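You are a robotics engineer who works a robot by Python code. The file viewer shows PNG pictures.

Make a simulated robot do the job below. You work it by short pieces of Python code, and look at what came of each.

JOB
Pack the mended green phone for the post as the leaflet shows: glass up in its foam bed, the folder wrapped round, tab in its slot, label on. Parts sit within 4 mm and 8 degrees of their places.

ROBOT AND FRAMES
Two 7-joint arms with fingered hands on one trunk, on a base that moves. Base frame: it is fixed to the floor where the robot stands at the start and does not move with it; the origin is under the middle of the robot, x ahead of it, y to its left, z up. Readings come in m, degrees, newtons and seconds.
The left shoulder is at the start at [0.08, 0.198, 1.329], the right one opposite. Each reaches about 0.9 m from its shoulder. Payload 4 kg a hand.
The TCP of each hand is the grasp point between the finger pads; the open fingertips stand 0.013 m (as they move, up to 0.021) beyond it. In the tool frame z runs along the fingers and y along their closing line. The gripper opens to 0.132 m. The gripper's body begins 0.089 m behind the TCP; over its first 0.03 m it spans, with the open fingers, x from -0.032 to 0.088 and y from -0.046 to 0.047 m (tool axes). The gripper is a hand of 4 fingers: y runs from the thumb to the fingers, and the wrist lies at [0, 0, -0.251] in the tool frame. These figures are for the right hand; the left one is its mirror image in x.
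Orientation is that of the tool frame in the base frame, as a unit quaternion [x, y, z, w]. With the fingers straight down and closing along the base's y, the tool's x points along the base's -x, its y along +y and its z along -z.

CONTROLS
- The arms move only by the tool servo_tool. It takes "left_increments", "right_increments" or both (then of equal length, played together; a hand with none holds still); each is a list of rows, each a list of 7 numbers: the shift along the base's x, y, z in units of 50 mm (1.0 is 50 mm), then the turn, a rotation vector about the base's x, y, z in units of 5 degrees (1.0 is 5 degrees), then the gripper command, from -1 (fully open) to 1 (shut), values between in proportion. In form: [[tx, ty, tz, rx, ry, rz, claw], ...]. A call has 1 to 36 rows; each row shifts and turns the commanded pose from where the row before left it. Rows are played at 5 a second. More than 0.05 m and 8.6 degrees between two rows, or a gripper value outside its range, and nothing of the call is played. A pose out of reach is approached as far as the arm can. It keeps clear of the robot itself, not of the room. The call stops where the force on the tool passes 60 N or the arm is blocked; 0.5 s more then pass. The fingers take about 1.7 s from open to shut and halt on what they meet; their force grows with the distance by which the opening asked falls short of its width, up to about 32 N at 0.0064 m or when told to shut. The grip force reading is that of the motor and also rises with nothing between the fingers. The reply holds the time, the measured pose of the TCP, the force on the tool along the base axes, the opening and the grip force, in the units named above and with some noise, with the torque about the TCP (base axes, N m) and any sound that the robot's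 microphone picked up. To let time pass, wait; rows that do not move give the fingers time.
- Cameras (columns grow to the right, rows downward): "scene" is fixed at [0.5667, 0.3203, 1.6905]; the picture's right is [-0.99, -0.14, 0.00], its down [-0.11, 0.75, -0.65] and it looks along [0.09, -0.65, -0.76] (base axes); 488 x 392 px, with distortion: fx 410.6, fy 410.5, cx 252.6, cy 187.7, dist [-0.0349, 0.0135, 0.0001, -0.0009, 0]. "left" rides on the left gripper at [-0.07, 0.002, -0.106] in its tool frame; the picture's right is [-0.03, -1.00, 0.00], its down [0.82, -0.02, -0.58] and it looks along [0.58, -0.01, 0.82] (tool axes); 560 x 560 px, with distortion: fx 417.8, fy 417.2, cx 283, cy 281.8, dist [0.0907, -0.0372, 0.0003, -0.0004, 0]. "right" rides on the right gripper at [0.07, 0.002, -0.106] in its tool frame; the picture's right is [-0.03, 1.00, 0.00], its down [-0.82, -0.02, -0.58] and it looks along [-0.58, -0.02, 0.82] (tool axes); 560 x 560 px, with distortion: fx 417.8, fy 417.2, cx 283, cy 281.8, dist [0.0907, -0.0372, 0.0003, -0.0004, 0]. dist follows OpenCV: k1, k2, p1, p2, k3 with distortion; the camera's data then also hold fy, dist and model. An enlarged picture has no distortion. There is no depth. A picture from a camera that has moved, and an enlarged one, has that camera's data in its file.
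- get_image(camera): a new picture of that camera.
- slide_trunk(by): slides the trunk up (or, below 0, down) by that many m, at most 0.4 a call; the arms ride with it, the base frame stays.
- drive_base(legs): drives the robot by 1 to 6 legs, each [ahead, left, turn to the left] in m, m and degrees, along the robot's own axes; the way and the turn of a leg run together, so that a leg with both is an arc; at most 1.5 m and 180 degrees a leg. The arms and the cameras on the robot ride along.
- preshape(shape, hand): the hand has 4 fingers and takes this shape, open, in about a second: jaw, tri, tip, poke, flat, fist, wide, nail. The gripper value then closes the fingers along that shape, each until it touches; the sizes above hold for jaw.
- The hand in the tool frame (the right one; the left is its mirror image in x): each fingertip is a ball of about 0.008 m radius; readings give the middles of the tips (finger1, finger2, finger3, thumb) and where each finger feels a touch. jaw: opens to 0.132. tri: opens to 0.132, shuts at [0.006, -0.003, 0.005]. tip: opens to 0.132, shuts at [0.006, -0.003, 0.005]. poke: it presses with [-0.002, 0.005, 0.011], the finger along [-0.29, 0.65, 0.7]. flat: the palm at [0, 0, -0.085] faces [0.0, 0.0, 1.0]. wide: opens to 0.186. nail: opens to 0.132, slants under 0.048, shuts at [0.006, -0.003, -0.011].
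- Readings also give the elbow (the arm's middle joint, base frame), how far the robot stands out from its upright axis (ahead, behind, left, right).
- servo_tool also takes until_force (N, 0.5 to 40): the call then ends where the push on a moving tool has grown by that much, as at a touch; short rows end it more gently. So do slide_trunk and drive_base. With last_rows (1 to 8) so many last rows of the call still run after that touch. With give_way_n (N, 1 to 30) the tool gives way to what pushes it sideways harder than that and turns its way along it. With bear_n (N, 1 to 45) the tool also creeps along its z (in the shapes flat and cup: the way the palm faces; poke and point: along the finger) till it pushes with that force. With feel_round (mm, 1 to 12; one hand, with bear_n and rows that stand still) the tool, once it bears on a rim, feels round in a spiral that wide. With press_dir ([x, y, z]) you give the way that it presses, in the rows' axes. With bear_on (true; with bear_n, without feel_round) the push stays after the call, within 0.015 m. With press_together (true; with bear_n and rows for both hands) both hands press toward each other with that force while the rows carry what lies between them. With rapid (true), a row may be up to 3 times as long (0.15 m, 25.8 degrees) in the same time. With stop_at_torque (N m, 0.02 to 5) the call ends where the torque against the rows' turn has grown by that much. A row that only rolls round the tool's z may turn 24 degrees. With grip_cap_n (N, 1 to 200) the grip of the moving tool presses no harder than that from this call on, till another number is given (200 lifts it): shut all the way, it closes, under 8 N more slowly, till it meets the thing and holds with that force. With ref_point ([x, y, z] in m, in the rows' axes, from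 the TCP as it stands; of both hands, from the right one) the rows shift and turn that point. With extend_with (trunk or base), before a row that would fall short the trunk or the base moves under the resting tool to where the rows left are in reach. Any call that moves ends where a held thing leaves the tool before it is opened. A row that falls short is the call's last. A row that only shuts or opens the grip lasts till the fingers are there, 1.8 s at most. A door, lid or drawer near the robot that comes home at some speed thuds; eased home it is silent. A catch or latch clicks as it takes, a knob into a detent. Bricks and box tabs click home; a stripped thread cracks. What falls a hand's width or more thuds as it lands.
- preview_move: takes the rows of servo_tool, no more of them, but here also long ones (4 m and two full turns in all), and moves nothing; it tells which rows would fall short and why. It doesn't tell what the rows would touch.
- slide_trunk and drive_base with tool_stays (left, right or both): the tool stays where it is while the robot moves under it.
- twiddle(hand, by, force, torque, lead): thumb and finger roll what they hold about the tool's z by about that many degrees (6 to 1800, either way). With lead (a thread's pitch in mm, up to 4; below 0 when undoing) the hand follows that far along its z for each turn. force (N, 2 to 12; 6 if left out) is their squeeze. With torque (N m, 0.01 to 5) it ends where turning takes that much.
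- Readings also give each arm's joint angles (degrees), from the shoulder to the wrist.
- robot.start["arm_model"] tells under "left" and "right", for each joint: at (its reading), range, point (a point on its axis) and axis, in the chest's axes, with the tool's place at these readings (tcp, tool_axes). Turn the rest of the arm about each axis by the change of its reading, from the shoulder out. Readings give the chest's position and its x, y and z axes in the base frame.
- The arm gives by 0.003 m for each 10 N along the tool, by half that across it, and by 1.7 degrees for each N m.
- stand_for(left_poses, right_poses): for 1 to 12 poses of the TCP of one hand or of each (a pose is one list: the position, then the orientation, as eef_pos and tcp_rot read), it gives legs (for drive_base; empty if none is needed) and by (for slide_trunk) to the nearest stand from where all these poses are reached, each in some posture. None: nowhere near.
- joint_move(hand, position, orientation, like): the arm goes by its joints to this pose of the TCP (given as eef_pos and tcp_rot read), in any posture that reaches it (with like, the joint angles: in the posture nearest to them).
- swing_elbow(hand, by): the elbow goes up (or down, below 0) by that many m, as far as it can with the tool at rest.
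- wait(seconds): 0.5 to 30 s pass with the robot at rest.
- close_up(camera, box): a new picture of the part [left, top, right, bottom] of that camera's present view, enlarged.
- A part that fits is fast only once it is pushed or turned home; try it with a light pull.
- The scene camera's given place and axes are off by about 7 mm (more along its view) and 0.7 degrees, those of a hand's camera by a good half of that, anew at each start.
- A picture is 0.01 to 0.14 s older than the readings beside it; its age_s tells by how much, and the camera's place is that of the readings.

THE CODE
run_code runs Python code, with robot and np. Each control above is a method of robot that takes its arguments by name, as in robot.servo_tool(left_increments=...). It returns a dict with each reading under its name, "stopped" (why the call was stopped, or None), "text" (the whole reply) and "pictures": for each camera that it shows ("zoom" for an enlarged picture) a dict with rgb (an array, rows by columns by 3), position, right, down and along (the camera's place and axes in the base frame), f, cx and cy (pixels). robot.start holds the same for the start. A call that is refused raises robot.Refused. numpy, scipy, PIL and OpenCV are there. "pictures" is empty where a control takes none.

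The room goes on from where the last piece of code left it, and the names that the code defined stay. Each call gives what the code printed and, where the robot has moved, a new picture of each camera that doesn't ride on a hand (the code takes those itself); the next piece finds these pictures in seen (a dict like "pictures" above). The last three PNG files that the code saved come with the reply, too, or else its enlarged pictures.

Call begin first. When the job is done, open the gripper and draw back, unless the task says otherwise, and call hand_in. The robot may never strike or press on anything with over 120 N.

Request:
begin()

```text
The code runs in /workdir/runs/start0.
t: 0.0
left_eef_pos: [0.5704, -0.0782, 0.9845]
left_tcp_rot: [0.0, 1.0, 0.0, 0.0]
left_force: [-0.9, -0.1, -0.1]
left_moment: [-0.03, 0.01, 0.02]
left_grip_width: 0.1318
left_grip_force: 0.1
left_shape: jaw
left_fingertips: [[-0.0177, 0.0742, 0.0053], [0.0178, 0.0742, 0.0048], [0.0178, -0.0739, 0.0047], [-0.0184, -0.0739, 0.005]]
left_joint angles: [-29.3, 43.6, 8.9, 64.2, 110.6, 158.6, -130.1]
left_elbow: [0.3154, 0.0641, 1.1338]
right_eef_pos: [0.3608, -0.3871, 0.9861]
right_tcp_rot: [-0.001, 1.0, 0.001, 0.0]
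right_force: [-0.7, 0.0, -0.8]
right_moment: [-0.01, -0.01, 0.01]
right_grip_width: 0.1319
right_grip_force: 0.1
right_shape: jaw
right_fingertips: [[0.0185, 0.0735, 0.0046], [-0.0179, 0.0747, 0.0052], [-0.0179, -0.0749, 0.0047], [0.018, -0.0742, 0.0052]]
right_joint angles: [34.2, -39.6, 93.3, 63.9, 107.7, 161.9, -16.4]
right_elbow: [0.1182, -0.2257, 1.1314]
trunk travel left (down, up): [-0.739, 0.101]
robot x, y, heading: [-0.0, 0.0013, 0.0]
stands out: [0.666, 0.275, 0.288, 0.471]
chest position: [0.0016, -0.0009, 1.3297]
chest axes: [[1.0, 0.0, -0.0022], [0.0, 1.0, 0.0012], [0.0022, -0.0012, 1.0]]
at 0 s; pictures: scene
```

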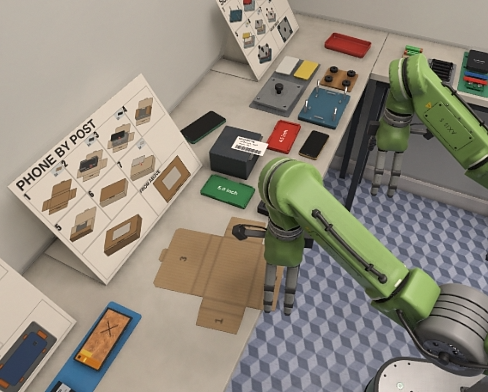

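```python
from PIL import Image
import cv2
def save(p,name):
    Image.fromarray(np.asarray(p['rgb']).astype('uint8')).save(name)
print(robot.start.keys())
r=robot.close_up(camera='scene',box=[0,70,200,290]); print(r['text']); 
z=r['pictures']['zoom']; print({k:v for k,v in z.items() if k!='rgb'}, z['rgb'].shape)
save(z,'a.png')
r=robot.get_image(camera='left'); save(r['pictures']['left'],'b.png')
r=robot.get_image(camera='right'); save(r['pictures']['right'],'c.png')
print(robot.start['arm_model'])
```

```text
dict_keys(['stopped', 'text', 't', 'left_eef_pos', 'left_tcp_rot', 'left_force', 'left_moment', 'left_grip_width', 'left_grip_force', 'left_shape', 'left_fingertips', 'left_joint angles', 'left_elbow', 'right_eef_pos', 'right_tcp_rot', 'right_force', 'right_moment', 'right_grip_width', 'right_grip_force', 'right_shape', 'right_fingertips', 'right_joint angles', 'right_elbow', 'trunk travel left (down, up)', 'robot x, y, heading', 'stands out', 'chest position', 'chest axes', 'pictures', 'arm_model'])
1.76 times; it has an f, cx and cy of its own
{'position': array([0.5667, 0.3203, 1.6905]), 'right': array([-0.9899, -0.142 ,  0.    ]), 'down': array([-0.1076,  0.7496, -0.6531]), 'along': array([ 0.0928, -0.6464, -0.7573]), 'f': 722.1, 'cx': 460.7, 'cy': 209.5, 'age_s': 0.035} (392, 488, 3)
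{'left': {'at': [-29.28, 43.64, 8.88, 64.18, 110.63, 158.65, -130.07], 'range': [[-107.0, 107.0], [-66.0, 124.0], [-26.0, 95.0], [2.0, 147.0], [-164.0, 164.0], [-164.0, 164.0], [-172.0, 172.0]], 'point': [[0.0769, 0.1993, 0.1001], [0.0771, 0.1992, 0.0001], [0.1784, 0.1423, -0.1212], [0.314, 0.0663, -0.1944], [0.4041, 0.0158, -0.1824], [0.5656, -0.0748, -0.0887], [0.5658, -0.0749, -0.1587]], 'axis': [[-0.0022, 0.0012, 1.0], [-0.4891, -0.8722, 0.0], [-0.4891, -0.8722, 0.0], [-0.4891, -0.8722, 0.0], [-0.7782, 0.4364, -0.4517], [-0.5592, 0.6635, 0.4971], [-0.0036, 0.0016, 1.0]], 'slides': [False, False, False, False, False, False, False], 'tcp': [0.5665, -0.0752, -0.34], 'tool_axes': [[-1.0, 0.0, -0.0036], [0.0, 1.0, -0.0016], [0.0036, -0.0016, -1.0]]}, 'right': {'at': [34.17, -39.55, 93.29, 63.92, 107.74, 161.89, -16.43], 'range': [[-107.0, 107.0], [-66.0, 124.0], [-26.0, 95.0], [2.0, 147.0], [-164.0, 164.0], [-164.0, 164.0], [-172.0, 172.0]], 'point': [[0.0769, -0.1958, 0.1006], [0.0771, -0.1959, 0.0006], [-0.0111, -0.136, -0.1292], [0.1187, -0.2241, -0.1991], [0.2041, -0.282, -0.1854], [0.3559, -0.3851, -0.0887], [0.3562, -0.3852, -0.1587]], 'axis': [[0.0022, -0.0012, -1.0], [-0.5617, -0.8274, -0.0002], [-0.5617, -0.8274, -0.0002], [-0.5617, -0.8274, -0.0002], [0.7318, -0.4969, 0.4664], [0.8326, -0.2462, -0.4962], [0.0044, -0.0015, -1.0]], 'slides': [False, False, False, False, False, False, False], 'tcp': [0.357, -0.3855, -0.34], 'tool_axes': [[-1.0, 0.0007, -0.0044], [0.0007, 1.0, -0.0015], [0.0044, -0.0015, -1.0]]}}
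at 0 s; pictures: a.png, b.png, c.png
```

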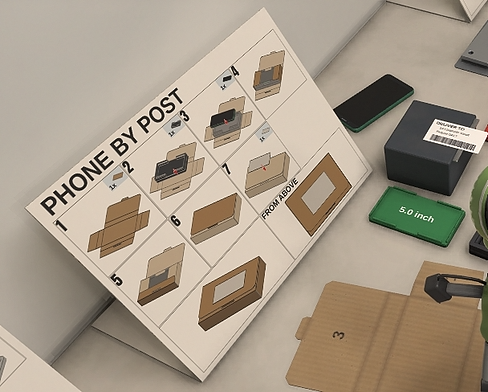

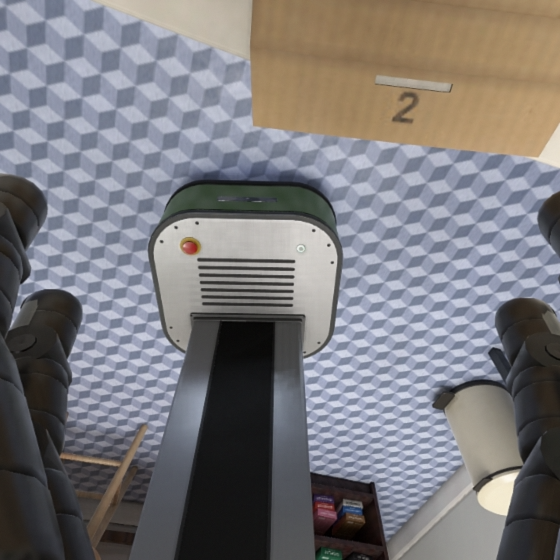

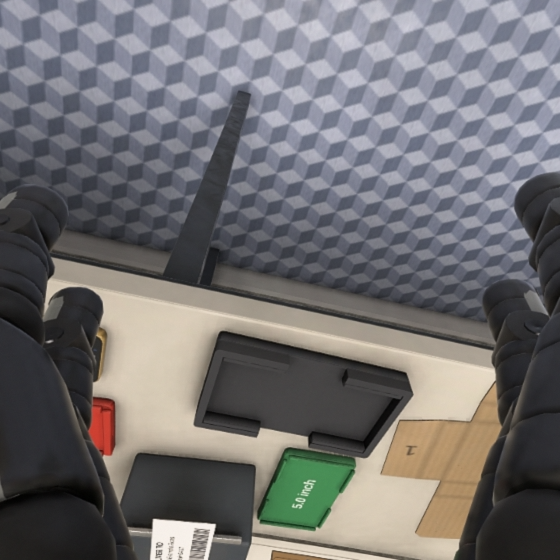

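```python
def zoom(cam,box,name,scale=2):
    r=robot.close_up(camera=cam,box=box); z=r['pictures']['zoom']
    im=Image.fromarray(np.asarray(z['rgb']).astype('uint8'))
    if scale!=1: im=im.resize((im.width*scale,im.height*scale),Image.LANCZOS)
    im.save(name); return z
zoom('scene',[35,145,115,225],'a.png')
zoom('scene',[90,90,170,170],'b.png')
zoom('scene',[85,150,195,265],'c.png')
```

```text
at 0 s; pictures: a.png, b.png, c.png
```

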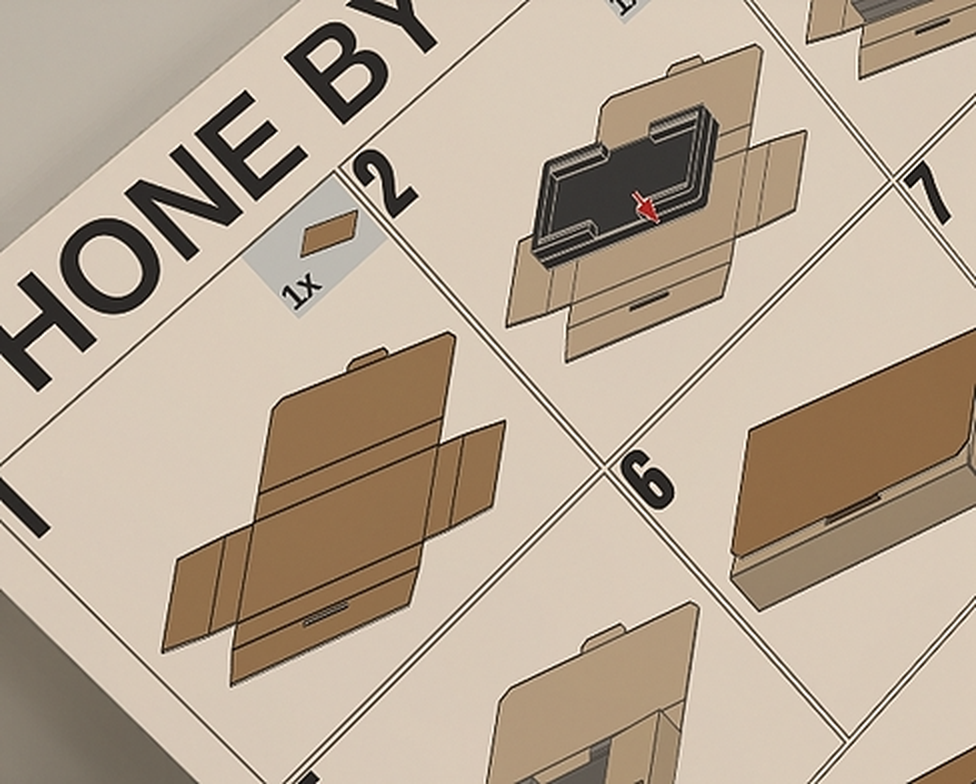

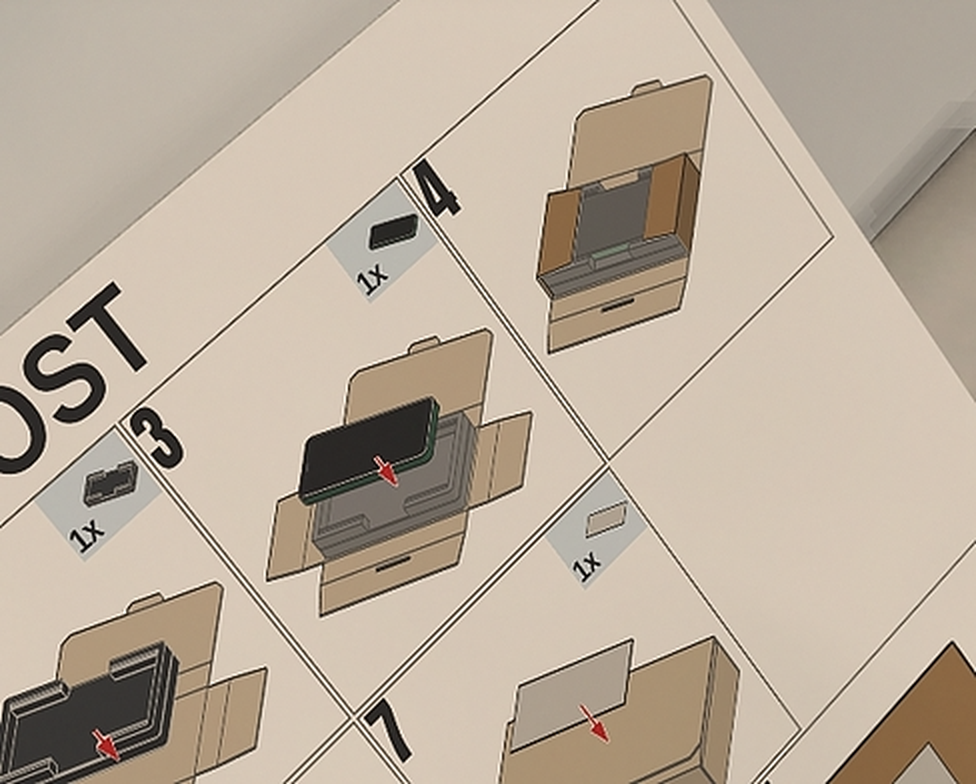

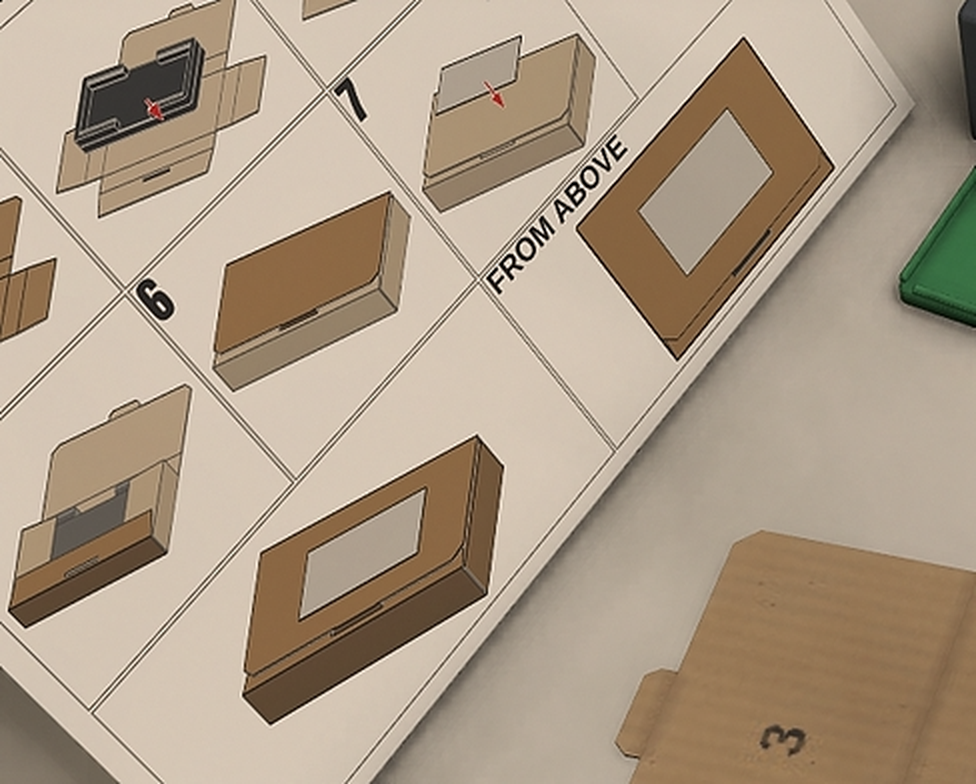

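```python
zoom('scene',[140,200,300,345],'a.png')
zoom('scene',[170,95,340,225],'b.png')
zoom('scene',[40,190,120,270],'c.png')
```

```text
at 0 s; pictures: a.png, b.png, c.png
```

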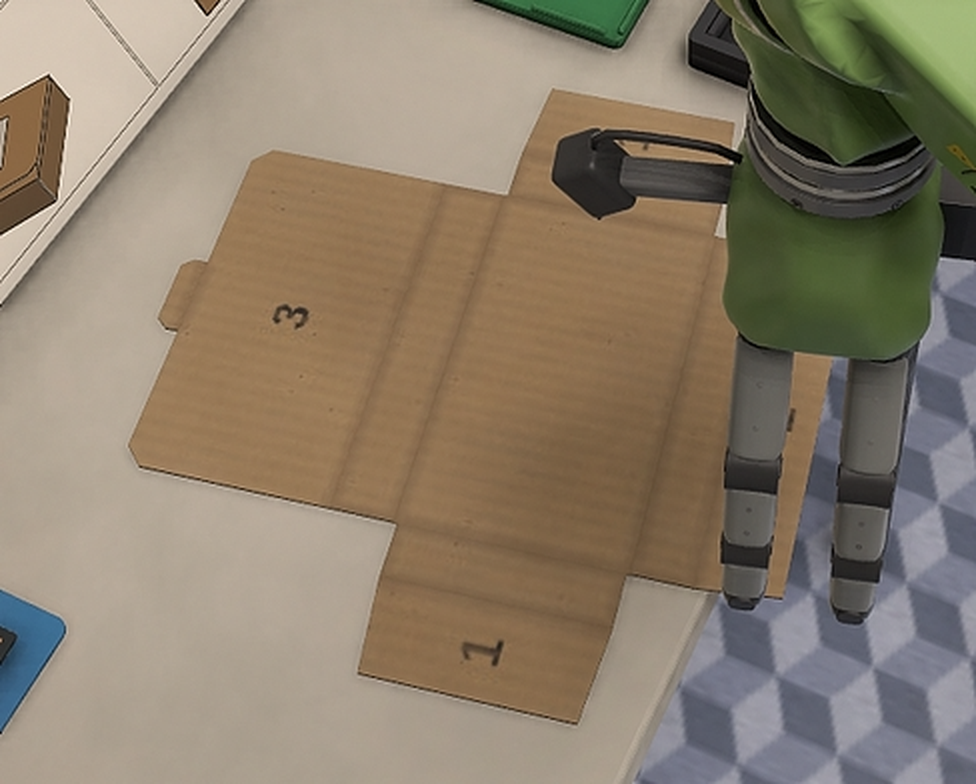

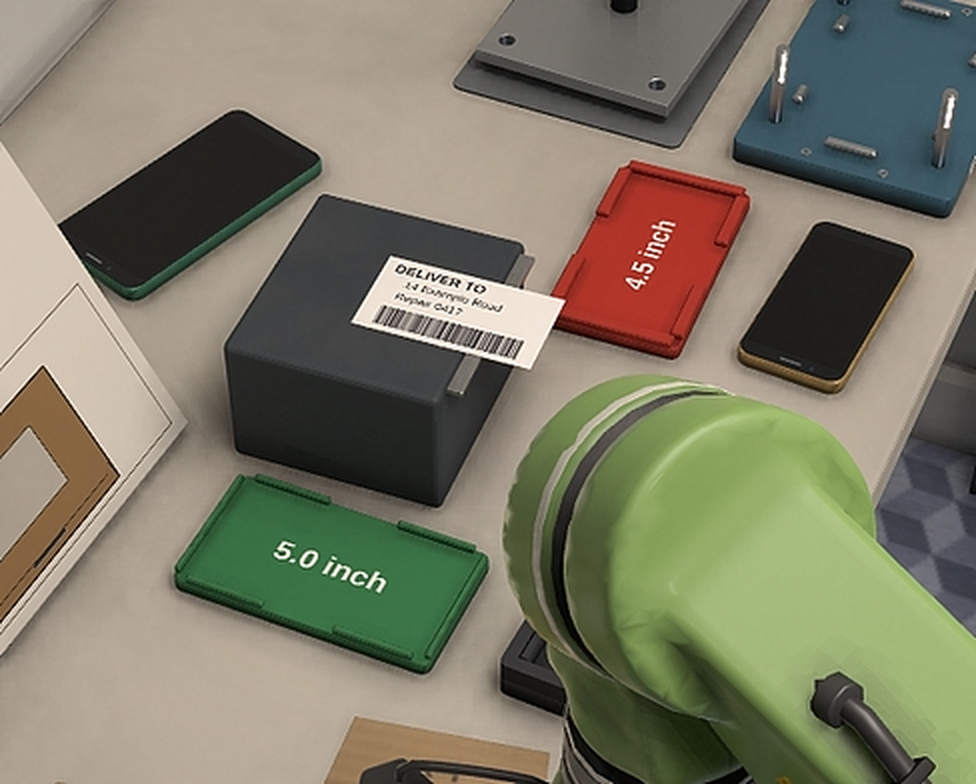

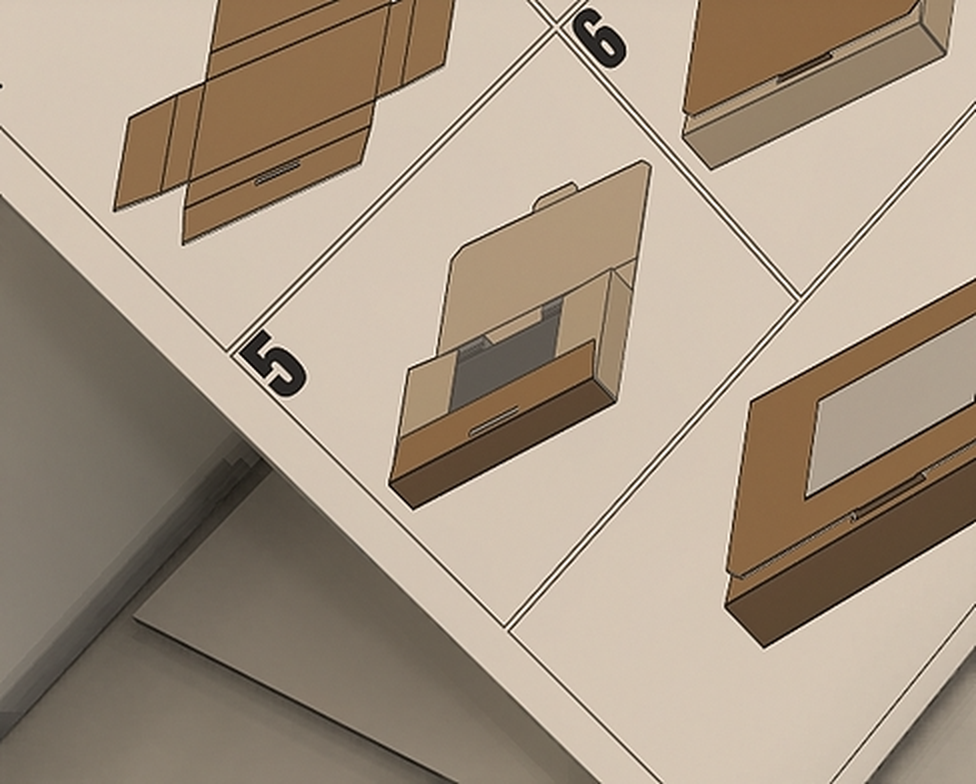

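```python
from scipy.spatial.transform import Rotation as Rot
np.set_printoptions(precision=4,suppress=True,linewidth=150)
def K(p): return np.array([[p['f'],0,p['cx']],[0,p.get('fy',p['f']),p['cy']],[0,0,1.]])
def D(p): return np.array(p.get('dist',[0,0,0,0,0]),float)
def Rc(p): return np.array([p['right'],p['down'],p['along']],float)
def ray(p,u,v):
    x=cv2.undistortPoints(np.array([[[u,v]]],float),K(p),D(p))[0,0]
    d=Rc(p).T@np.array([x[0],x[1],1]); return np.array(p['position'],float),d/np.linalg.norm(d)
def onz(p,u,v,z):
    o,d=ray(p,u,v); return o+d*(z-o[2])/d[2]
def proj(p,P):
    P=np.atleast_2d(np.array(P,float)); X=(P-np.array(p['position']))@Rc(p).T
    uv,_=cv2.projectPoints(X,np.zeros(3),np.zeros(3),K(p),D(p)); return uv[:,0]
def tri(obs):
    A=np.zeros((3,3));b=np.zeros(3);rs=[]
    for p,u,v in obs:
        o,d=ray(p,u,v);M=np.eye(3)-np.outer(d,d);A+=M;b+=M@o;rs.append((o,M))
    X=np.linalg.solve(A,b); return X,[round(float(np.linalg.norm(M@(X-o))),4) for o,M in rs]
def img(cam): return robot.get_image(camera=cam)['pictures'][cam]
L0=img('left');R0=img('right');S0=img('scene')
print({k:v for k,v in L0.items() if k!='rgb'})
zs=zoom('scene',[140,200,300,345],'a.png')
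print(tri([(L0,252,126),(zs,783/2,600/2)]))
print(tri([(R0,400,420),(zs,734/2,122/2)]),tri([(R0,381,474),(zs,734/2,122/2)]),tri([(R0,415,535),(zs,554/2,90/2)]))
```

```text
{'position': array([ 0.6404, -0.0763,  1.0925]), 'right': array([ 0.0262, -0.9997, -0.0005]), 'down': array([-0.8159, -0.0217,  0.5779]), 'along': array([-0.5777, -0.0148, -0.8162]), 'f': 417.8, 'cx': 283.0, 'cy': 281.8, 'fy': 417.2, 'dist': array([ 0.0907, -0.0372,  0.0003, -0.0004,  0.    ]), 'model': 'radial', 'age_s': 0.046}
(array([ 0.5724, -0.06  ,  0.8406]), [0.0001, 0.0001])
(array([ 0.6205, -0.2875,  0.8486]), [0.0003, 0.0003]) (array([ 0.6305, -0.294 ,  0.8747]), [0.0235, 0.0235]) (array([ 0.7049, -0.2693,  0.8983]), [0.0107, 0.0107])
at 0 s; pictures: a.png
```

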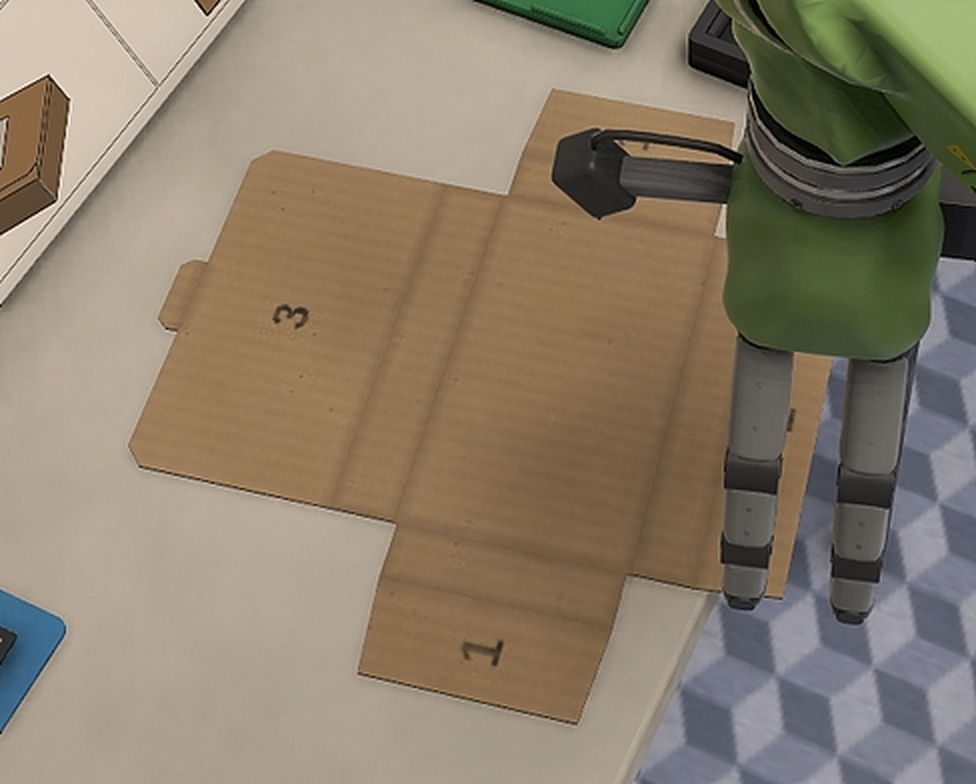

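```python
def ortho(p,z,xr,yr,res=0.001,name=None,grid=0.05):
    # up = +x, left = +y
    xs=np.arange(xr[1],xr[0],-res); ys=np.arange(yr[1],yr[0],-res)
    X,Y=np.meshgrid(xs,ys,indexing='ij')
    P=np.stack([X.ravel(),Y.ravel(),np.full(X.size,z)],1)
    Xc=(P-np.array(p['position']))@Rc(p).T
    x=Xc[:,0]/Xc[:,2];y=Xc[:,1]/Xc[:,2];r2=x*x+y*y;k=D(p)
    f=1+k[0]*r2+k[1]*r2*r2
    xd=x*f+2*k[2]*x*y+k[3]*(r2+2*x*x); yd=y*f+k[2]*(r2+2*y*y)+2*k[3]*x*y
    Kk=K(p);u=Kk[0,0]*xd+Kk[0,2];v=Kk[1,1]*yd+Kk[1,2]
    bad=(Xc[:,2]<0)|(r2>1.5);u[bad]=-10
    im=cv2.remap(np.asarray(p['rgb']).astype('uint8'),u.reshape(X.shape).astype('float32'),v.reshape(X.shape).astype('float32'),cv2.INTER_CUBIC)
    if grid:
        ov=im.copy()
        for gx in np.arange(np.ceil(xr[0]/grid)*grid,xr[1],grid):
            r=int(round((xr[1]-gx)/res));cv2.line(ov,(0,r),(im.shape[1],r),(0,255,255),1);cv2.putText(im,'%.2f'%gx,(0,r-2),0,0.4,(255,0,0),1);cv2.putText(ov,'%.2f'%gx,(0,r-2),0,0.4,(255,0,0),1)
        for gy in np.arange(np.ceil(yr[0]/grid)*grid,yr[1],grid):
            c=int(round((yr[1]-gy)/res));cv2.line(ov,(c,0),(c,im.shape[0]),(0,255,255),1);cv2.putText(im,'%.2f'%gy,(c+2,12),0,0.4,(255,0,0),1);cv2.putText(ov,'%.2f'%gy,(c+2,12),0,0.4,(255,0,0),1)
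        im=cv2.addWeighted(im,0.7,ov,0.3,0)
    if name: Image.fromarray(im).save(name)
    return im
ortho(S0,0.843,(0.3,1.1),(-0.9,0.3),0.001,'a.png',0.1)
print(robot.start['text'])
```

```text
t: 0.0
left_eef_pos: [0.5704, -0.0782, 0.9845]
left_tcp_rot: [0.0, 1.0, 0.0, 0.0]
left_force: [-0.9, -0.1, -0.1]
left_moment: [-0.03, 0.01, 0.02]
left_grip_width: 0.1318
left_grip_force: 0.1
left_shape: jaw
left_fingertips: [[-0.0177, 0.0742, 0.0053], [0.0178, 0.0742, 0.0048], [0.0178, -0.0739, 0.0047], [-0.0184, -0.0739, 0.005]]
left_joint angles: [-29.3, 43.6, 8.9, 64.2, 110.6, 158.6, -130.1]
left_elbow: [0.3154, 0.0641, 1.1338]
right_eef_pos: [0.3608, -0.3871, 0.9861]
right_tcp_rot: [-0.001, 1.0, 0.001, 0.0]
right_force: [-0.7, 0.0, -0.8]
right_moment: [-0.01, -0.01, 0.01]
right_grip_width: 0.1319
right_grip_force: 0.1
right_shape: jaw
right_fingertips: [[0.0185, 0.0735, 0.0046], [-0.0179, 0.0747, 0.0052], [-0.0179, -0.0749, 0.0047], [0.018, -0.0742, 0.0052]]
right_joint angles: [34.2, -39.6, 93.3, 63.9, 107.7, 161.9, -16.4]
right_elbow: [0.1182, -0.2257, 1.1314]
trunk travel left (down, up): [-0.739, 0.101]
robot x, y, heading: [-0.0, 0.0013, 0.0]
stands out: [0.666, 0.275, 0.288, 0.471]
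chest position: [0.0016, -0.0009, 1.3297]
chest axes: [[1.0, 0.0, -0.0022], [0.0, 1.0, 0.0012], [0.0022, -0.0012, 1.0]]
at 0 s; pictures: a.png
```

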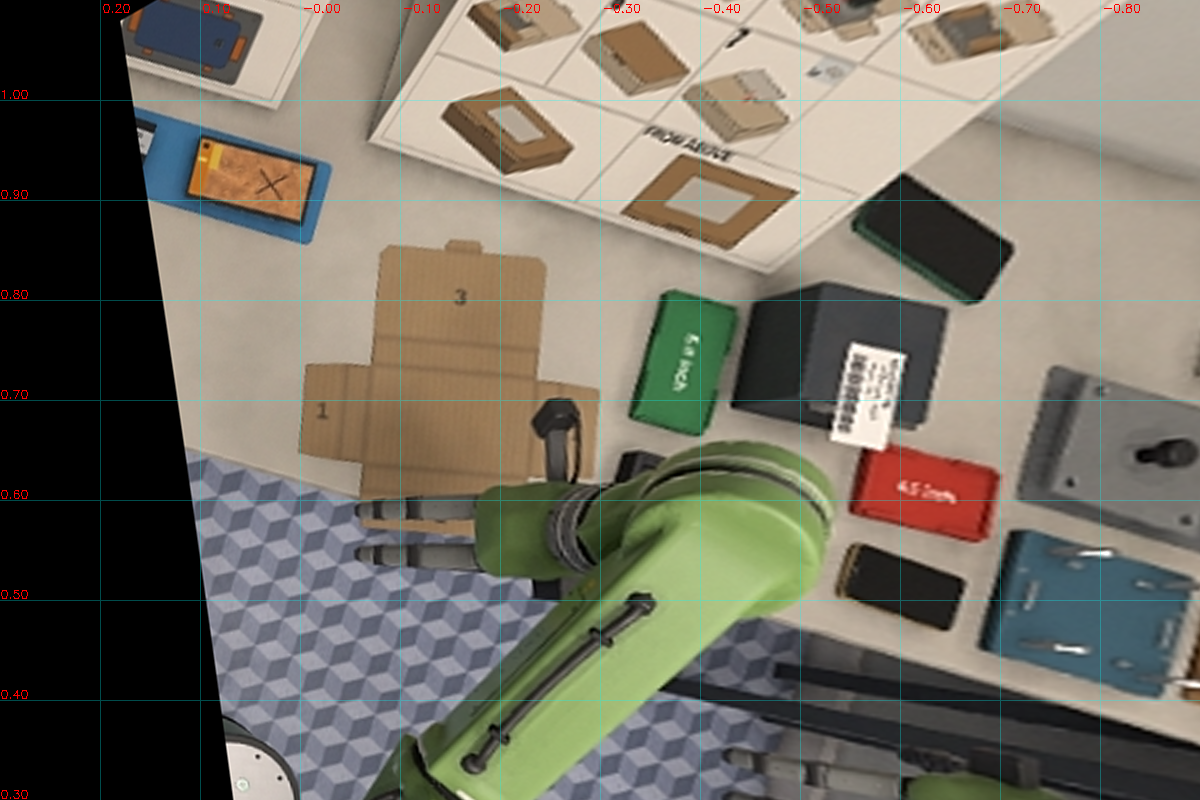

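```python
ST={'r':robot.start}
GR={'left':-1.0,'right':-1.0}
def upd(r):
    if 'left_eef_pos' in r: ST['r']=r
    return r
def pose(h):
    r=ST['r']; return np.array(r[h+'_eef_pos'],float),Rot.from_quat(r[h+'_tcp_rot'])
DOWN=Rot.from_quat([0,1,0,0])
def Rz(a): return Rot.from_euler('z',a,degrees=True)
def Rx(a): return Rot.from_euler('x',a,degrees=True)
def Ry(a): return Rot.from_euler('y',a,degrees=True)
def g_of(w): return float(np.clip(1-2*w/0.132,-1,1))
def mkrows(p0,R0,p1,R1,g,step=0.03,rstep=6,n=None):
    d=np.array(p1)-p0; rv=(R1*R0.inv()).as_rotvec(degrees=True)
    if n is None: n=int(max(1,np.ceil(np.linalg.norm(d)/step),np.ceil(np.linalg.norm(rv)/rstep)))
    return [list(d/n/0.05)+list(rv/n/5)+[g] for i in range(n)]
def brief(r,hs=('left','right')):
    s='t=%.1f stop=%s'%(r['t'],r['stopped'])
    for h in hs:
        s+='\n %s p=%s q=%s F=%s M=%s w=%.4f gf=%.1f'%(h,np.array(r[h+'_eef_pos']),np.array(r[h+'_tcp_rot']),r[h+'_force'],r[h+'_moment'],r[h+'_grip_width'],r[h+'_grip_force'])
    ex=[l for l in r['text'].split('\n') if not any(l.startswith(k) for k in ('t:','left_eef','left_tcp','left_force','left_moment','left_grip','left_shape','left_fingertips','left_joint','left_elbow','right_eef','right_tcp','right_force','right_moment','right_grip','right_shape','right_fingertips','right_joint','right_elbow','trunk travel','robot x','stands out','chest'))]
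    if ex: s+='\n  # '+' | '.join(ex)
    print(s)
def play(h,rows,quiet=False,**kw):
    r=None
    for i in range(0,len(rows),36):
        r=upd(robot.servo_tool(**{h+'_increments':[[float(x) for x in q] for q in rows[i:i+36]]},**kw))
        if r['stopped']: break
    GR[h]=rows[-1][6]
    if not quiet or r['stopped']: brief(r,(h,))
    return r
def move(h,p=None,R=None,g=None,step=0.03,rstep=6,d=None,hold=0,quiet=False,n=None,**kw):
    p0,R0=pose(h)
    if p is None: p=p0+(np.array(d) if d is not None else 0)
    if R is None: R=R0
    if g is None: g=GR[h]
    rows=mkrows(p0,R0,p,R,g,step,rstep,n)+[[0]*6+[g]]*hold
    return play(h,rows,quiet,**kw)
def prev(h,p,R):
    p0,R0=pose(h); r=robot.preview_move(**{h+'_increments':[[float(x) for x in q] for q in mkrows(p0,R0,p,R,GR[h],0.05,8)]}); print(r['text']); return r
r=move('left',[0.45,0.2,1.05],DOWN)
print(r['text'])
r=move('right',[0.45,-0.38,1.05],DOWN)
R1=img('right'); save(R1,'a.png')
```

```text
t=2.5 stop=None
 left p=[0.487  0.1202 1.0322] q=[0.    1.    0.001 0.   ] F=[-0.2, 0.4, 0.2] M=[0.0, 0.02, -0.02] w=0.1318 gf=0.0
  # left hand out of reach, approached as far as the arm can: row 8 (row 8: joint 3, 6 at its end (1 is at the shoulder); short by 0.007 m and 0.0 degrees) | left joints allow a turn about the tool's z of: [10.0, -320.0]
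t: 2.5
left_eef_pos: [0.487, 0.1202, 1.0322]
left_tcp_rot: [0.0, 1.0, 0.001, 0.0]
left_force: [-0.2, 0.4, 0.2]
left_moment: [0.0, 0.02, -0.02]
left_grip_width: 0.1318
left_grip_force: 0.0
left_shape: jaw
left_fingertips: [[-0.0177, 0.0742, 0.0053], [0.0178, 0.0742, 0.0048], [0.0178, -0.0739, 0.0047], [-0.0184, -0.0739, 0.005]]
left_joint angles: [-10.7, -15.8, 88.8, 44.9, 106.5, 163.1, -152.8]
left_elbow: [0.2041, 0.1745, 1.1738]
left hand out of reach, approached as far as the arm can: row 8 (row 8: joint 3, 6 at its end (1 is at the shoulder); short by 0.007 m and 0.0 degrees)
right_eef_pos: [0.3607, -0.3868, 0.9865]
right_tcp_rot: [-0.001, 1.0, 0.001, 0.0]
right_force: [0.4, 0.3, -0.6]
right_moment: [-0.04, 0.01, 0.0]
right_grip_width: 0.1319
right_grip_force: 0.0
right_shape: jaw
right_fingertips: [[0.0185, 0.0735, 0.0046], [-0.0179, 0.0747, 0.0052], [-0.0179, -0.0749, 0.0047], [0.018, -0.0742, 0.0052]]
right_joint angles: [34.2, -35.8, 84.0, 69.5, 107.1, 162.5, -17.1]
right_elbow: [0.1218, -0.227, 1.1287]
left joints allow a turn about the tool's z of: [10.0, -320.0]
trunk travel left (down, up): [-0.739, 0.101]
robot x, y, heading: [-0.0, 0.0013, 0.0]
stands out: [0.581, 0.275, 0.276, 0.471]
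chest position: [0.0026, -0.0017, 1.3493]
chest axes: [[1.0, 0.0, -0.0015], [0.0, 1.0, 0.0005], [0.0015, -0.0005, 1.0]]
t=4.5 stop=None
 right p=[ 0.4498 -0.3819  1.0513] q=[-0.001  1.     0.001 -0.001] F=[-0.2, -0.1, -0.2] M=[0.0, -0.01, -0.02] w=0.1319 gf=0.0
  # right joints allow a turn about the tool's z of: [180.0, -160.0]
at 5 s; pictures: scene, a.png
```

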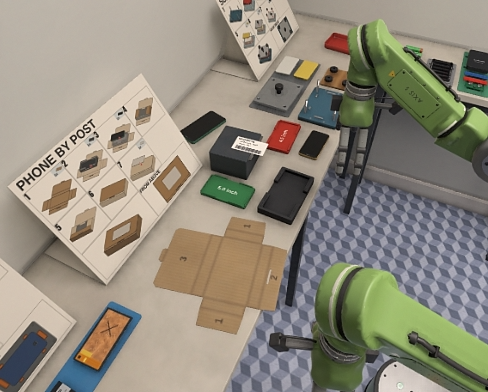

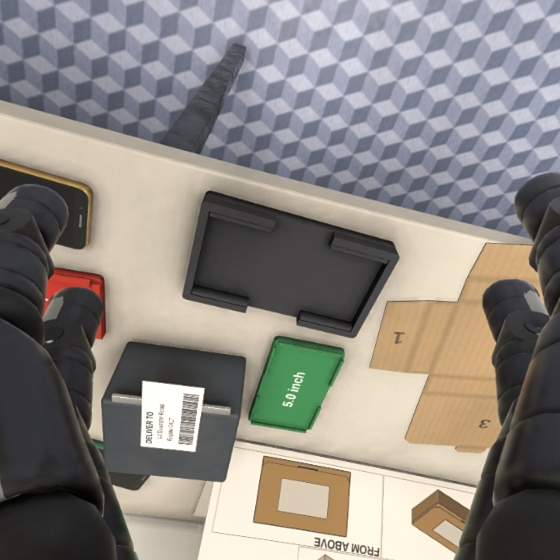

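```python
S1=img('scene')
zf=zoom('scene',[145,210,290,340],'a.png')
zb=zoom('right',[170,170,420,360],'b.png')
zl=zoom('right',[235,440,375,550],'c.png',1)
```

```text
at 5 s; pictures: a.png, b.png, c.png
```

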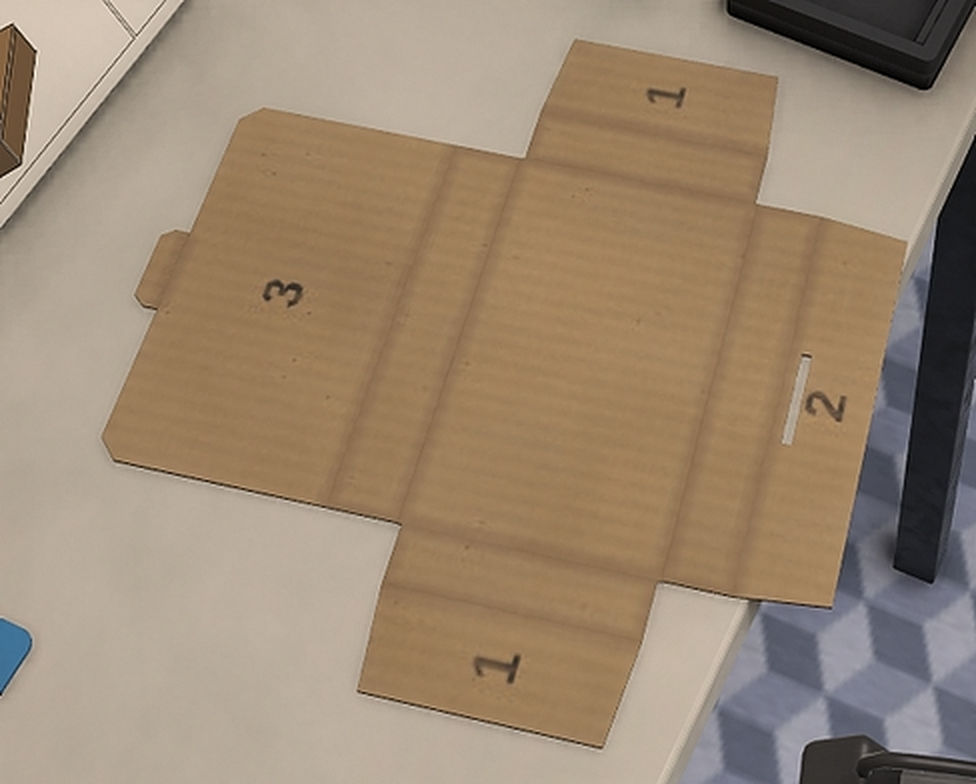

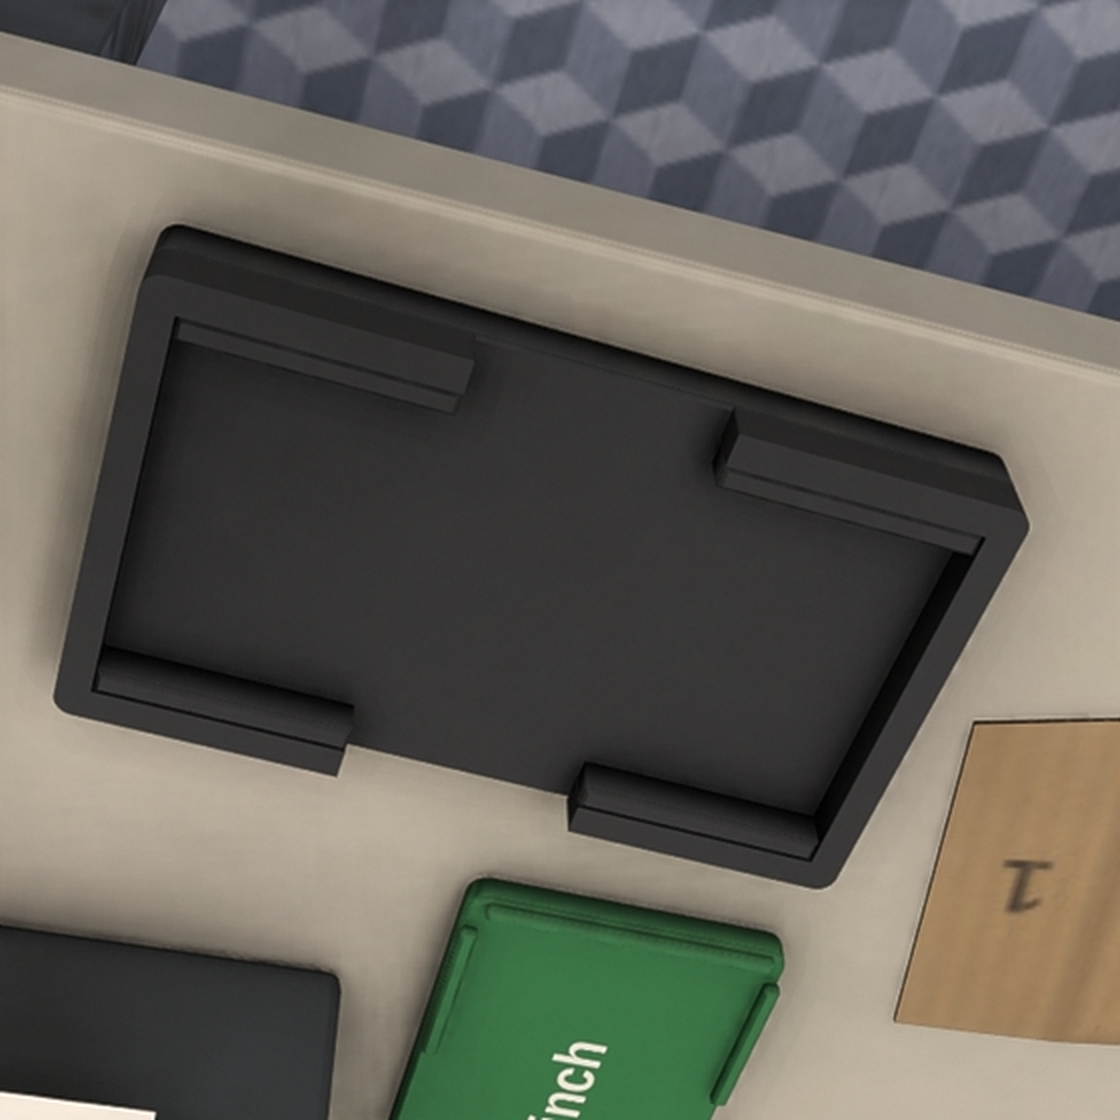

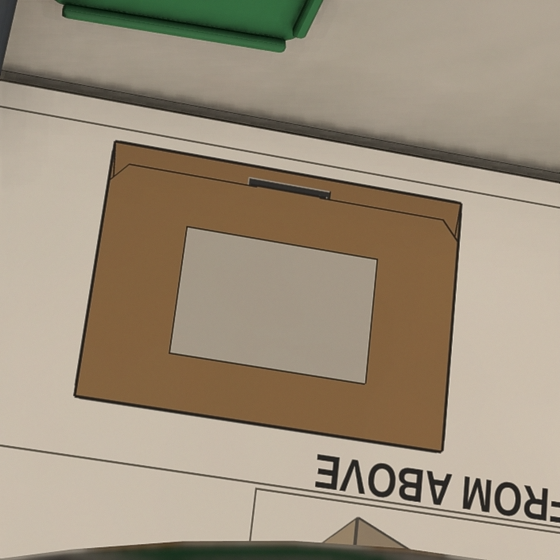

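```python
AM=robot.start['arm_model']
def fk(h,q,pts=False):
    m=AM[h];R=np.eye(3);t=np.zeros(3);P=[]
    for i in range(7):
        a=np.array(m['axis'][i]);a/=np.linalg.norm(a);p=np.array(m['point'][i])
        P.append(R@p+t)
        Ri=Rot.from_rotvec(a*np.radians(q[i]-m['at'][i])).as_matrix()
        t=R@(p-Ri@p)+t;R=R@Ri
    tcp=R@np.array(m['tcp'])+t; A=R@np.array(m['tool_axes']).T
    return (tcp,A,P) if pts else (tcp,A)
r=ST['r']
for h in('left','right'):
    t,A=fk(h,r[h+'_joint angles']);C=np.array(r['chest axes']).T
    print(C@t+np.array(r['chest position']),r[h+'_eef_pos'])
    t,A,P=fk(h,[0]*7,True);print(t,A,np.array(P))
print(onz(S1,290,304,0),onz(S1,349,212,0),onz(R1,238,47,0))
print(onz(S1,296,245,0.8))
for uv in [(0,117),(200,171),(480,243)]: print(onz(R1,*uv,0.842))
```

```text
[0.4834 0.121  1.0338] [0.4868, 0.12, 1.0321]
[ 0.0792  0.198  -0.8923] [[-0.      1.      0.0022]
 [ 1.      0.     -0.0012]
 [-0.0012  0.0022 -1.    ]] [[ 0.0769  0.1993  0.1001]
 [ 0.0771  0.1992  0.0001]
 [ 0.0774  0.1989 -0.1679]
 [ 0.1139  0.1987 -0.3358]
 [ 0.0781  0.1986 -0.4334]
 [ 0.0786  0.1984 -0.641 ]
 [ 0.0788  0.1983 -0.711 ]]
[ 0.4476 -0.3796  1.0522] [0.4498, -0.3819, 1.0513]
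[ 0.0791 -0.197  -0.8917] [[ 0.0001  1.      0.0022]
 [ 1.     -0.0001 -0.0012]
 [-0.0012  0.0022 -1.    ]] [[ 0.0769 -0.1958  0.1006]
 [ 0.0771 -0.1959  0.0006]
 [ 0.0775 -0.1961 -0.1674]
 [ 0.1139 -0.1963 -0.3352]
 [ 0.0781 -0.1964 -0.433 ]
 [ 0.0785 -0.1967 -0.6404]
 [ 0.0787 -0.1968 -0.7104]]
[ 0.516 -0.48   0.   ] [ 0.2554 -1.0289  0.    ] [ 0.5075 -0.4859  0.    ]
[ 0.5383 -0.2639  0.8   ]
[ 0.4559 -0.5774  0.842 ]
[ 0.496  -0.4445  0.842 ]
[ 0.5664 -0.2141  0.842 ]
at 5 s; pictures: none, as the robot has not moved
```

```python
r=upd(robot.drive_base(legs=[[0.13,-0.10,-5]])); brief(r); print(r['robot x, y, heading'],r['stands out'])
r=move('right',[0.56,-0.17,1.02],Rz(-5)*DOWN)
R2=img('right'); save(R2,'a.png')
```

```text
t=6.6 stop=None
 left p=[ 0.6249 -0.0296  1.0316] q=[0.042 0.999 0.    0.001] F=[-0.7, -0.8, 0.4] M=[-0.02, 0.0, -0.01] w=0.1318 gf=0.0
 right p=[ 0.5464 -0.5258  1.0501] q=[ 0.043  0.999  0.002 -0.001] F=[0.3, -1.1, 0.5] M=[0.01, 0.02, 0.0] w=0.1319 gf=0.0
[0.1285, -0.1112, -4.8] [0.582, 0.275, 0.275, 0.464]
t=7.3 stop=None
 right p=[ 0.546  -0.5153  1.0487] q=[ 0.043  0.999  0.001 -0.001] F=[0.8, -0.3, -0.7] M=[0.02, 0.01, 0.0] w=0.1319 gf=0.0
  # right hand out of reach, approached as far as the arm can: row 1 (row 1: joint 3, 6 at its end (1 is at the shoulder); short by 0.02 m and 0.0 degrees) | right joints allow a turn about the tool's z of: [180.0, -160.0]
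at 7 s; pictures: scene, a.png
```

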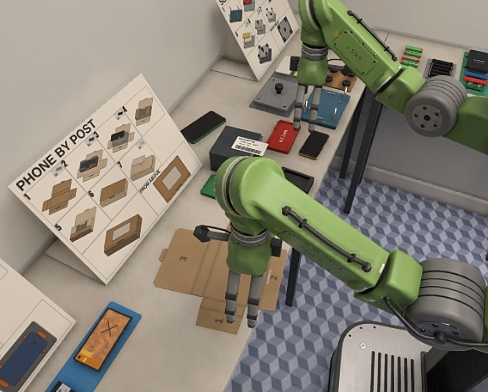

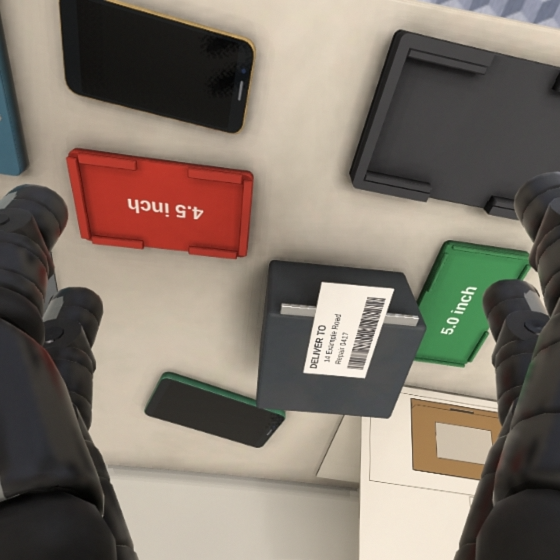

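```python
from scipy.optimize import least_squares
def ik(h,p,R,q0=None,chest=None,C=None,tries=1,margin=0):
    r=ST['r']
    if chest is None: chest=np.array(r['chest position'])
    if C is None: C=np.array(r['chest axes']).T
    pt=C.T@(np.array(p)-chest);At=C.T@R.as_matrix()
    rg=np.array(AM[h]['range'])+np.array([margin,-margin])
    if q0 is None: q0=np.array(r[h+'_joint angles'])
    best=None;rng=np.random.default_rng(0)
    for k in range(tries):
        qs=np.clip(q0,rg[:,0]+.01,rg[:,1]-.01) if k==0 else rng.uniform(rg[:,0],rg[:,1])
        def f(q):
            t,A=fk(h,q); return np.r_[(t-pt)*10,Rot.from_matrix(A@At.T).as_rotvec(),1e-5*(q-qs)]
        s=least_squares(f,qs,bounds=(rg[:,0],rg[:,1]),max_nfev=60)
        e=np.linalg.norm(s.fun[:6])
        if best is None or e<best[0]: best=(e,s.x)
        if e<0.005: break
    return best
for dz in [-0.25,-0.3,-0.35,-0.4,-0.45,-0.5,-0.55,-0.6]:
    s=''
    for d in np.arange(0.2,0.7,0.04):
        e,q=ik('right',[0.077+d,-0.196,dz],DOWN,chest=np.zeros(3),C=np.eye(3))
        s+=('%.2f '%d) if e<0.005 else ' --  '
    print(dz,s)
print(ST['r']['chest position'],ST['r']['trunk travel left (down, up)'],ST['r']['right_joint angles'])
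zp=zoom('right',[135,350,295,470],'a.png')
zq=zoom('right',[250,250,435,425],'b.png')
```

```text
-0.25  --   --   --   --   --   --   --  0.48 0.52 0.56 0.60 0.64  --  
-0.3  --   --   --   --   --   --  0.44 0.48 0.52 0.56 0.60 0.64  --  
-0.35  --  0.24 0.28 0.32 0.36 0.40 0.44 0.48 0.52 0.56 0.60 0.64  --  
-0.4 0.20 0.24 0.28 0.32 0.36 0.40 0.44 0.48 0.52 0.56 0.60  --   --  
-0.45 0.20 0.24 0.28 0.32 0.36 0.40 0.44 0.48 0.52 0.56 0.60  --   --  
-0.5 0.20 0.24 0.28 0.32 0.36 0.40 0.44 0.48 0.52 0.56  --   --   --  
-0.55 0.20 0.24 0.28 0.32 0.36 0.40 0.44 0.48 0.52 0.56  --   --   --  
-0.6 0.20 0.24 0.28 0.32 0.36 0.40 0.44 0.48 0.52  --   --   --   --  
[0.1316, -0.1087, 1.35] [-0.76, 0.08] [25.1, -17.5, 94.9, 41.0, 104.8, 165.0, -10.3]
at 7 s; pictures: a.png, b.png
```

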